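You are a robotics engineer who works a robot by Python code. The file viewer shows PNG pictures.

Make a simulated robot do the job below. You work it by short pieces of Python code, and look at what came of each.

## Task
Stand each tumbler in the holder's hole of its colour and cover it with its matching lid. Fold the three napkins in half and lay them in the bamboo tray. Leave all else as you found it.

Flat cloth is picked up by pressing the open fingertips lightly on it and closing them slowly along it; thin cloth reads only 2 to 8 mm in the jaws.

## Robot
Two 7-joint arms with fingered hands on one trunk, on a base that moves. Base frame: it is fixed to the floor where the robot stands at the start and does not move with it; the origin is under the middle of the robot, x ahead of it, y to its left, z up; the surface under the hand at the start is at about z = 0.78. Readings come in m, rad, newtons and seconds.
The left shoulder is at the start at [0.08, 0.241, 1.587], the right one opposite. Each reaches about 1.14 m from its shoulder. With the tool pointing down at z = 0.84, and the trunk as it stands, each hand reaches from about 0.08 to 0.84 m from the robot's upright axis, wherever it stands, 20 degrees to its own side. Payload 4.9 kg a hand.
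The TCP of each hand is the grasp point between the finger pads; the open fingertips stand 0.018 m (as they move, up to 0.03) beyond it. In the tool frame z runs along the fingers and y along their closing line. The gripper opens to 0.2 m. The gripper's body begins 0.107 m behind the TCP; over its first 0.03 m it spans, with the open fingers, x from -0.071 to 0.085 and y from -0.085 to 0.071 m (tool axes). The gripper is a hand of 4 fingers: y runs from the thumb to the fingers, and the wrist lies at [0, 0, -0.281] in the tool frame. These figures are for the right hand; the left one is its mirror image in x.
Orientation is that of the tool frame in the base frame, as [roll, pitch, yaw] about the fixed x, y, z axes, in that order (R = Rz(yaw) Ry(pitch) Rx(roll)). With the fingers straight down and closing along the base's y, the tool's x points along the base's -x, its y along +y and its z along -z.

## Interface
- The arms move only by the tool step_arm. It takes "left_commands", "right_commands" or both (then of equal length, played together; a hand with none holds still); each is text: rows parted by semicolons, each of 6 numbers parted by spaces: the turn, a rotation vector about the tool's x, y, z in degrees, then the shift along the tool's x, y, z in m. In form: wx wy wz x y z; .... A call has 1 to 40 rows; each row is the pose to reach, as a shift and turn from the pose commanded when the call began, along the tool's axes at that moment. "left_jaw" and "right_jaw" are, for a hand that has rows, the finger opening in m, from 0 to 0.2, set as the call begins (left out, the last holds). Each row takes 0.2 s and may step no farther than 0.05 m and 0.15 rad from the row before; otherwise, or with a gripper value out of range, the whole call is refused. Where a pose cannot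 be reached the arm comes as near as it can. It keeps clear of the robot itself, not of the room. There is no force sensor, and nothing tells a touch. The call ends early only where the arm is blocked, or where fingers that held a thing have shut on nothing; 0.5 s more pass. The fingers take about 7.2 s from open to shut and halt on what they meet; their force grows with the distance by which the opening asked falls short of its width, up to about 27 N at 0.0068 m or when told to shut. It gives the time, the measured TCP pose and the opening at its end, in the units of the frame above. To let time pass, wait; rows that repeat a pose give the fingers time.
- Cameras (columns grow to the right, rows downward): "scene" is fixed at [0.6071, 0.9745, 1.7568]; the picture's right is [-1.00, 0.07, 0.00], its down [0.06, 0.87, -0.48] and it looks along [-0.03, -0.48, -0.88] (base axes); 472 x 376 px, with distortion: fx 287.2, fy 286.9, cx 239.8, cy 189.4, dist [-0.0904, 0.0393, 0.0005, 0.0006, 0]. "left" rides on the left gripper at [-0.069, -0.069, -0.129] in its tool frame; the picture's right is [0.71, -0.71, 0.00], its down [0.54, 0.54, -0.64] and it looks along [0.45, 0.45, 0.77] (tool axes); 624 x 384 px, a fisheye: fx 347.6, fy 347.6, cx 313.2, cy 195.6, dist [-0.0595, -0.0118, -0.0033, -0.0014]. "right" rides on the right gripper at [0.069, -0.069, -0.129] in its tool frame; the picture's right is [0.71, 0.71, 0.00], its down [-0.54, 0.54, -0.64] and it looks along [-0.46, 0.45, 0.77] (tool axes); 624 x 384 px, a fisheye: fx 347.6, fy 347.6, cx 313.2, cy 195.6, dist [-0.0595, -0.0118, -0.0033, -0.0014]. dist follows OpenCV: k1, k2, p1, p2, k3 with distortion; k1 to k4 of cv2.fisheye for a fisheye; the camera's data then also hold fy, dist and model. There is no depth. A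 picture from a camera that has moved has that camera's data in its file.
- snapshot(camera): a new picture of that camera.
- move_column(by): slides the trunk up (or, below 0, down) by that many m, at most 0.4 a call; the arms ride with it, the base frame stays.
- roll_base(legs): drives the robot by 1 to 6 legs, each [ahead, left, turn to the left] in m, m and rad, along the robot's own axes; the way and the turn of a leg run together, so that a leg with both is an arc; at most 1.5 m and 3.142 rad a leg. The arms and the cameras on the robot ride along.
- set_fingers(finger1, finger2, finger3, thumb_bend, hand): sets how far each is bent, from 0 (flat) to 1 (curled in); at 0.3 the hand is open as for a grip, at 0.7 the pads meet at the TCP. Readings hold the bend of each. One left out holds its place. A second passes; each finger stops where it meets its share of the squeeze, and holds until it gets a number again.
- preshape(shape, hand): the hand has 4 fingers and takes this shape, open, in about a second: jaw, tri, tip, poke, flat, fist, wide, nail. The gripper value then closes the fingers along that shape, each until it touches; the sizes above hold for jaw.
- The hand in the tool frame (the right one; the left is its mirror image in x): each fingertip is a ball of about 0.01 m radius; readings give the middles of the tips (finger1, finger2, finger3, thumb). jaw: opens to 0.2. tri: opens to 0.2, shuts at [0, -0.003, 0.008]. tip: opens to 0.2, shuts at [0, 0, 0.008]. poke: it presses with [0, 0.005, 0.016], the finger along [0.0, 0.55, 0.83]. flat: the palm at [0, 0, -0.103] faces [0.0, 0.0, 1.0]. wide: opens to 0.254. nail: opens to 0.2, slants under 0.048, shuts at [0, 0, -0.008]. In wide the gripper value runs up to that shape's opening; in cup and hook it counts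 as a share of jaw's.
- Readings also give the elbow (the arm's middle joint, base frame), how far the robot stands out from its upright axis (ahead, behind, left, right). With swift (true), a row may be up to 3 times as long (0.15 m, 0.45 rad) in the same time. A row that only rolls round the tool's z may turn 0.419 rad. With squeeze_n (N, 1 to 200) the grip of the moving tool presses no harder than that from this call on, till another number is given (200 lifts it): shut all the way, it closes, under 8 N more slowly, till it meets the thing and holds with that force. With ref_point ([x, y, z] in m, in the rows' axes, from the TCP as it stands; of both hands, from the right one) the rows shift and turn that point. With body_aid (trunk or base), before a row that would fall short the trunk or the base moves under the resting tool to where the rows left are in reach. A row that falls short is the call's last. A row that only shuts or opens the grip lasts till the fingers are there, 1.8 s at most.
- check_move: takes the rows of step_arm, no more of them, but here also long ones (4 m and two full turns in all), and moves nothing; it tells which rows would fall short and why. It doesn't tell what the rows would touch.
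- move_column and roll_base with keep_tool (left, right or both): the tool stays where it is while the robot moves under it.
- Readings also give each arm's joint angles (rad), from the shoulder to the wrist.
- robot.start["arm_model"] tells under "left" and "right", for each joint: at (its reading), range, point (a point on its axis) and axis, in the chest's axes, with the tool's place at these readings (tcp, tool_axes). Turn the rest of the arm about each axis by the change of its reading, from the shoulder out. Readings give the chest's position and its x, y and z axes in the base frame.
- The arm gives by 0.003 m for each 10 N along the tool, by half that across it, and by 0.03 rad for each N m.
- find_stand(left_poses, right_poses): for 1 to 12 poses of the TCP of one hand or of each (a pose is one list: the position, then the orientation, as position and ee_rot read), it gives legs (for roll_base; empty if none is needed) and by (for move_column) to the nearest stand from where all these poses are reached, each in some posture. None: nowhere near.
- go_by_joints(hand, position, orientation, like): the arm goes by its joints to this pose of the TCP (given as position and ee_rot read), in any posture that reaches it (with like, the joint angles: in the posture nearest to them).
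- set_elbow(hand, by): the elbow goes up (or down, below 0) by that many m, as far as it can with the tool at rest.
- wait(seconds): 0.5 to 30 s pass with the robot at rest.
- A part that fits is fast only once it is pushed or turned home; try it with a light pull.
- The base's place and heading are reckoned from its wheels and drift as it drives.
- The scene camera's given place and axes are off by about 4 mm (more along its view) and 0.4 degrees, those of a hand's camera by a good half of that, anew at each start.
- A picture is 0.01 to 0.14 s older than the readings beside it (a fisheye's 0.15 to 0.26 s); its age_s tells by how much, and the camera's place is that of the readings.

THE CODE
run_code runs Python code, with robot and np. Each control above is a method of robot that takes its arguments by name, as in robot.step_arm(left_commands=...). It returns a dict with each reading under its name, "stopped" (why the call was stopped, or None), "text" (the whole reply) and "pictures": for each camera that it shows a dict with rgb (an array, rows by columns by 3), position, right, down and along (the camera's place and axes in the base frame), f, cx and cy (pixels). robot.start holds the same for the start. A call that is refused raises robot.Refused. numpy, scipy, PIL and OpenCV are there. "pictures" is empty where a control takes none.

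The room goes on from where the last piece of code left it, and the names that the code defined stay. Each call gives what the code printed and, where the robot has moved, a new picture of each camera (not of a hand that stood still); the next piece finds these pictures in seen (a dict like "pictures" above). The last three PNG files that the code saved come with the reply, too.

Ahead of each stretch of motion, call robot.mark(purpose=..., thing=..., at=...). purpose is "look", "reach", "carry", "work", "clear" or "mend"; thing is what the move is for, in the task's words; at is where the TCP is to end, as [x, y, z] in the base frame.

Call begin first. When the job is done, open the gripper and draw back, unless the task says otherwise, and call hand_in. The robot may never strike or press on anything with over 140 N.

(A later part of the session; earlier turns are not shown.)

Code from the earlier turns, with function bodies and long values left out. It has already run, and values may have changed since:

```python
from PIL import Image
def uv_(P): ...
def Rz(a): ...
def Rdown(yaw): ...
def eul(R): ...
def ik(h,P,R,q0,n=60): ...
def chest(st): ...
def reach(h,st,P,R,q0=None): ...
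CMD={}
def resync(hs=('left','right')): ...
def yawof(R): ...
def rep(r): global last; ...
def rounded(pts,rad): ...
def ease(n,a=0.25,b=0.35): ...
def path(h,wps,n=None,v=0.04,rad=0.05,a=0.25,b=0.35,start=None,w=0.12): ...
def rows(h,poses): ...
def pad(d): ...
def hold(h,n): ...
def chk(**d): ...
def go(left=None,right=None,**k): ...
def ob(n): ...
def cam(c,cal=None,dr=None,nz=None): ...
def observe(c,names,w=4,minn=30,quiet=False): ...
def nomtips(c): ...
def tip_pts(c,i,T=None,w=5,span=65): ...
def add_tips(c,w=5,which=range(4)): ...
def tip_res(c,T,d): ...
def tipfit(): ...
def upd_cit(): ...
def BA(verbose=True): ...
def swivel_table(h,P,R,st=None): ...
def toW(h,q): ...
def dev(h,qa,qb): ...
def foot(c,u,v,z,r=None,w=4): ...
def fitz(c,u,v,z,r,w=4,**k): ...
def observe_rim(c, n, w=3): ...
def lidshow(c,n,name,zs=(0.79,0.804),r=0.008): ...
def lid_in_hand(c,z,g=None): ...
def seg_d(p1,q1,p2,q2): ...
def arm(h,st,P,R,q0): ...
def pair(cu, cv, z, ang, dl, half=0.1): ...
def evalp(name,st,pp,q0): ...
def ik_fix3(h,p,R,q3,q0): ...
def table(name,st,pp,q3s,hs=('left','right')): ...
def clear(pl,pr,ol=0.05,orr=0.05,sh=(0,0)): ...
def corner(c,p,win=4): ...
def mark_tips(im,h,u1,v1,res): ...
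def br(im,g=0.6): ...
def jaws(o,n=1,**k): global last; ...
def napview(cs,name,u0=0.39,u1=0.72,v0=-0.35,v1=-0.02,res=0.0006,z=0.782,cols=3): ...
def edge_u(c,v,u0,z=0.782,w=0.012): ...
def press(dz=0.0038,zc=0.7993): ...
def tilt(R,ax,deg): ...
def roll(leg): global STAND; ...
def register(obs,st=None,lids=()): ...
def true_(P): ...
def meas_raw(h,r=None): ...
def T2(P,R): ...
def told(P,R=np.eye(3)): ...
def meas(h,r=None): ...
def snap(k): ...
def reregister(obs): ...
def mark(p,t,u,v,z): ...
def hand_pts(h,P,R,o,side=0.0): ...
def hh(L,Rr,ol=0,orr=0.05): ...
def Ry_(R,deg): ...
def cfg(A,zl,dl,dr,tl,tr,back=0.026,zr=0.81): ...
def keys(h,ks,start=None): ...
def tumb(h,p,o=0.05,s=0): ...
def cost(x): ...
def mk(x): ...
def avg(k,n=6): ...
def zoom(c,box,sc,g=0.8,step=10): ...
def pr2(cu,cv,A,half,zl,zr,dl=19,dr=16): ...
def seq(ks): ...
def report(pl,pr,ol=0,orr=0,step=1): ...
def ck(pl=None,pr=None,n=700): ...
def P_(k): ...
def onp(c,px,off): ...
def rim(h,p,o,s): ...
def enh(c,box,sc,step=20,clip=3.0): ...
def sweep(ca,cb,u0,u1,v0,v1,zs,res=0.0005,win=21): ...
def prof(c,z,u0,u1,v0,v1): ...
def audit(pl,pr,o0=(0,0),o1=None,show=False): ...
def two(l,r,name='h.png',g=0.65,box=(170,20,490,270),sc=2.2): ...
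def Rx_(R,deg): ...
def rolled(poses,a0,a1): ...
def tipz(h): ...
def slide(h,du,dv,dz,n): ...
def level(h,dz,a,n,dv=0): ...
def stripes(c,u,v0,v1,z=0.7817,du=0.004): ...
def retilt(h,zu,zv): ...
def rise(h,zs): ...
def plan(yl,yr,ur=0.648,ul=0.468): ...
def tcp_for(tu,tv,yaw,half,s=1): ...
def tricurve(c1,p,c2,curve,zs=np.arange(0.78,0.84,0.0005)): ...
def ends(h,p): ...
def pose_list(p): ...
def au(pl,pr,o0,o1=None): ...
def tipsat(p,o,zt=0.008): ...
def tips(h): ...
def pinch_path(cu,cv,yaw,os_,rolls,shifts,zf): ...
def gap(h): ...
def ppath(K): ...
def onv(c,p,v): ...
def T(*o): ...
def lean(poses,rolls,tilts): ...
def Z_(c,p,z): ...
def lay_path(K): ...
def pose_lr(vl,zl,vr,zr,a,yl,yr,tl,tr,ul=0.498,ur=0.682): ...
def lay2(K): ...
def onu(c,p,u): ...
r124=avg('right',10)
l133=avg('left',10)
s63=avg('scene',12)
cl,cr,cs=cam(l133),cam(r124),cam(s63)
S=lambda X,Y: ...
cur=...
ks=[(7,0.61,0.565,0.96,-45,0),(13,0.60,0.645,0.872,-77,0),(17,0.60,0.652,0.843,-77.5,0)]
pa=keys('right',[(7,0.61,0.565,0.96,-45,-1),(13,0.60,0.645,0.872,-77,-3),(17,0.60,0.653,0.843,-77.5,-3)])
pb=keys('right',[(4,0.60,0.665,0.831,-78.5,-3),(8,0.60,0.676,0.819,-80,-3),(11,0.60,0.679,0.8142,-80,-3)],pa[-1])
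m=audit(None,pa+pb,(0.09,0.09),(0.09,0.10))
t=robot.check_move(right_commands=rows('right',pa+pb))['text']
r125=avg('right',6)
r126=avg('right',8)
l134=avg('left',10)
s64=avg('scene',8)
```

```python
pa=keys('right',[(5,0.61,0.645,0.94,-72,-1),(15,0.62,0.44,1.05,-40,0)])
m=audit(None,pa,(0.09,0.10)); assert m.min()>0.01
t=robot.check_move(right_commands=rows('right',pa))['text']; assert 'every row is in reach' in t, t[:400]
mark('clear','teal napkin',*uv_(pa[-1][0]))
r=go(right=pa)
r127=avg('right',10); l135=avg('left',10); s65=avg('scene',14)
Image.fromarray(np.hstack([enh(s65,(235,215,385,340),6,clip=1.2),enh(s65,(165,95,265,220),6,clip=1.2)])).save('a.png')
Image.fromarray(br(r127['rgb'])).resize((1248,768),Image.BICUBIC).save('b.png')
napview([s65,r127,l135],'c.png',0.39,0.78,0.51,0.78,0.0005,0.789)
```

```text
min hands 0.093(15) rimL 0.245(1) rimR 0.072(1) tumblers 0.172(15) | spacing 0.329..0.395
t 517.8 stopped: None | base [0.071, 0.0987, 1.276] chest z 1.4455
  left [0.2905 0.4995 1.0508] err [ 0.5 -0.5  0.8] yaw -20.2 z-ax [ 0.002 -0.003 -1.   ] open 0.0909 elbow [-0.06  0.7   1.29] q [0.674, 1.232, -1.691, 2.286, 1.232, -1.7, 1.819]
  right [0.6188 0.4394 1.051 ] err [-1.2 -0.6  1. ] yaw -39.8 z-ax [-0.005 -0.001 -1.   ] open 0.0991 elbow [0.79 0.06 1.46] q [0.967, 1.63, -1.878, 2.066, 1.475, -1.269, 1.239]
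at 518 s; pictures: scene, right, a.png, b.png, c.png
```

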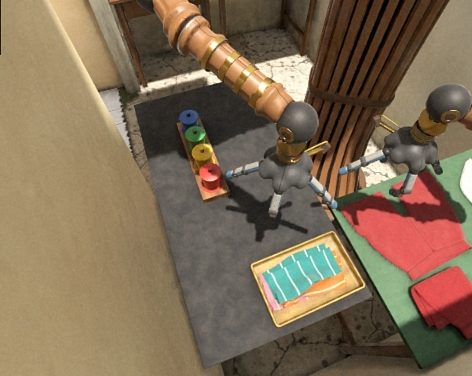

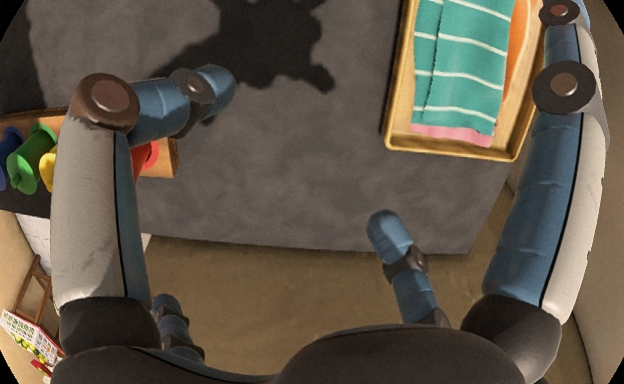

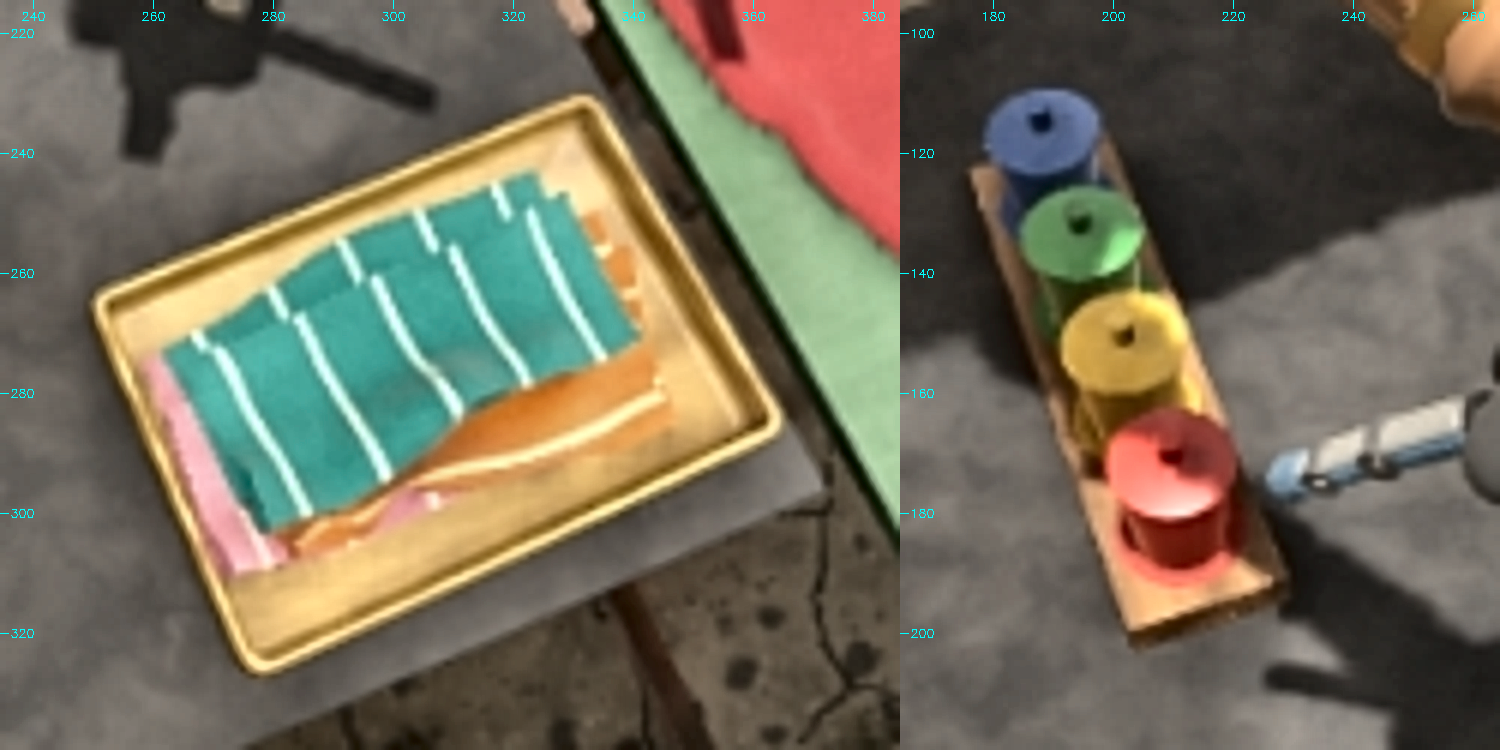

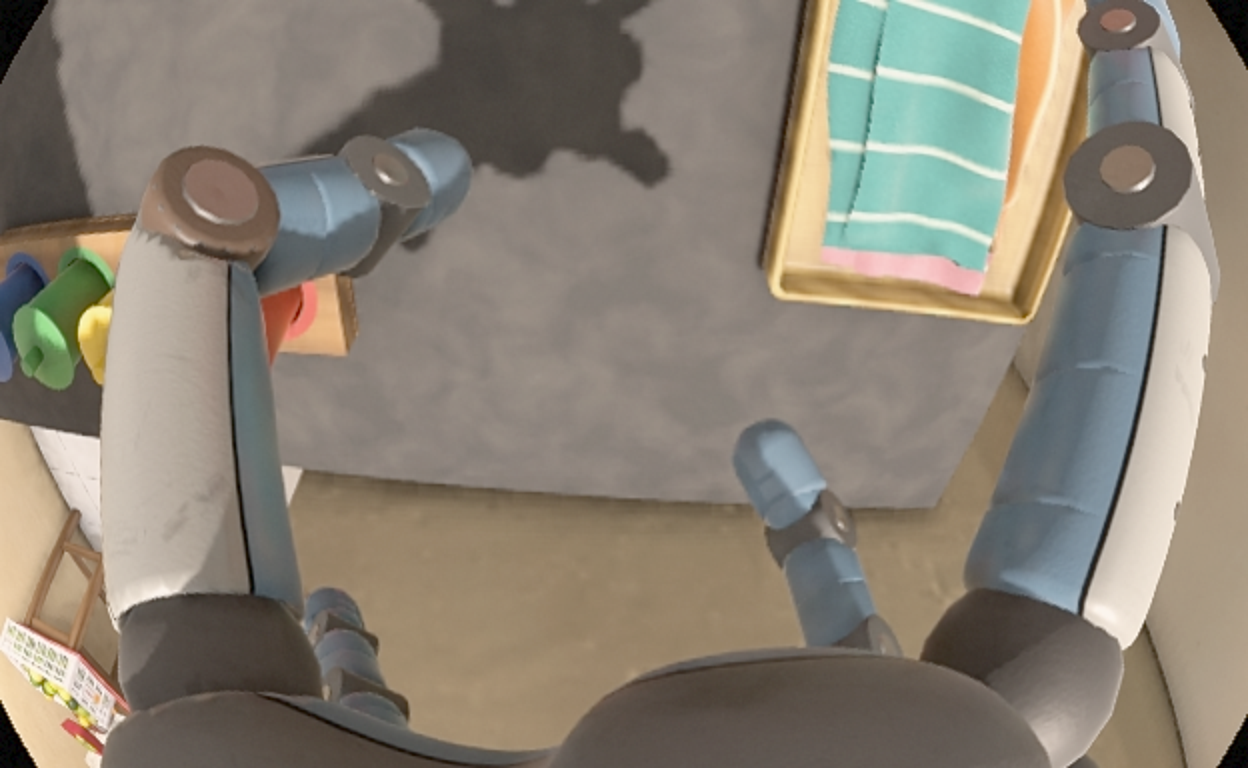

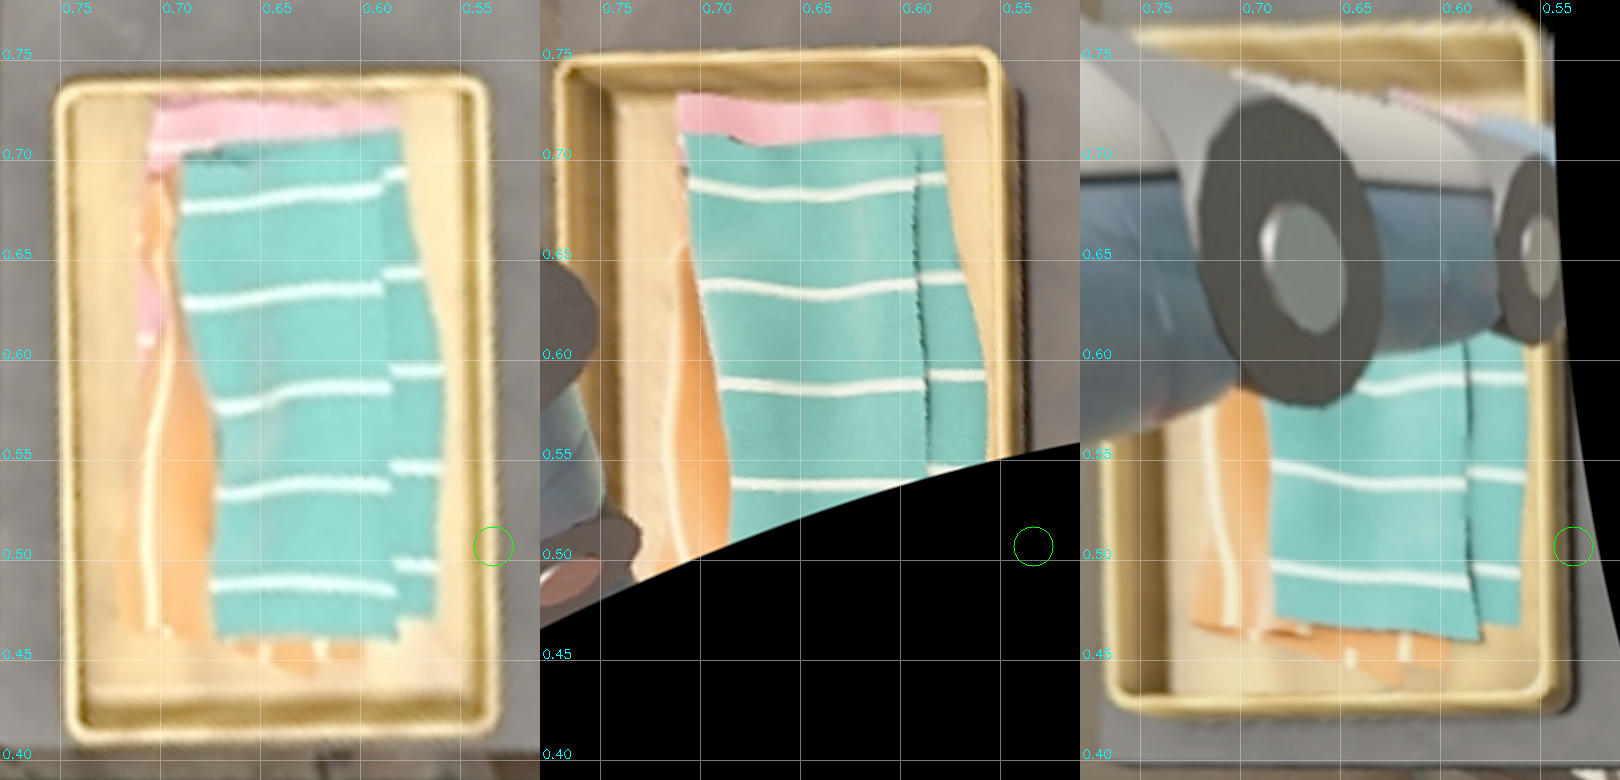

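Request:
hand_in()

```text
Handed in.
```

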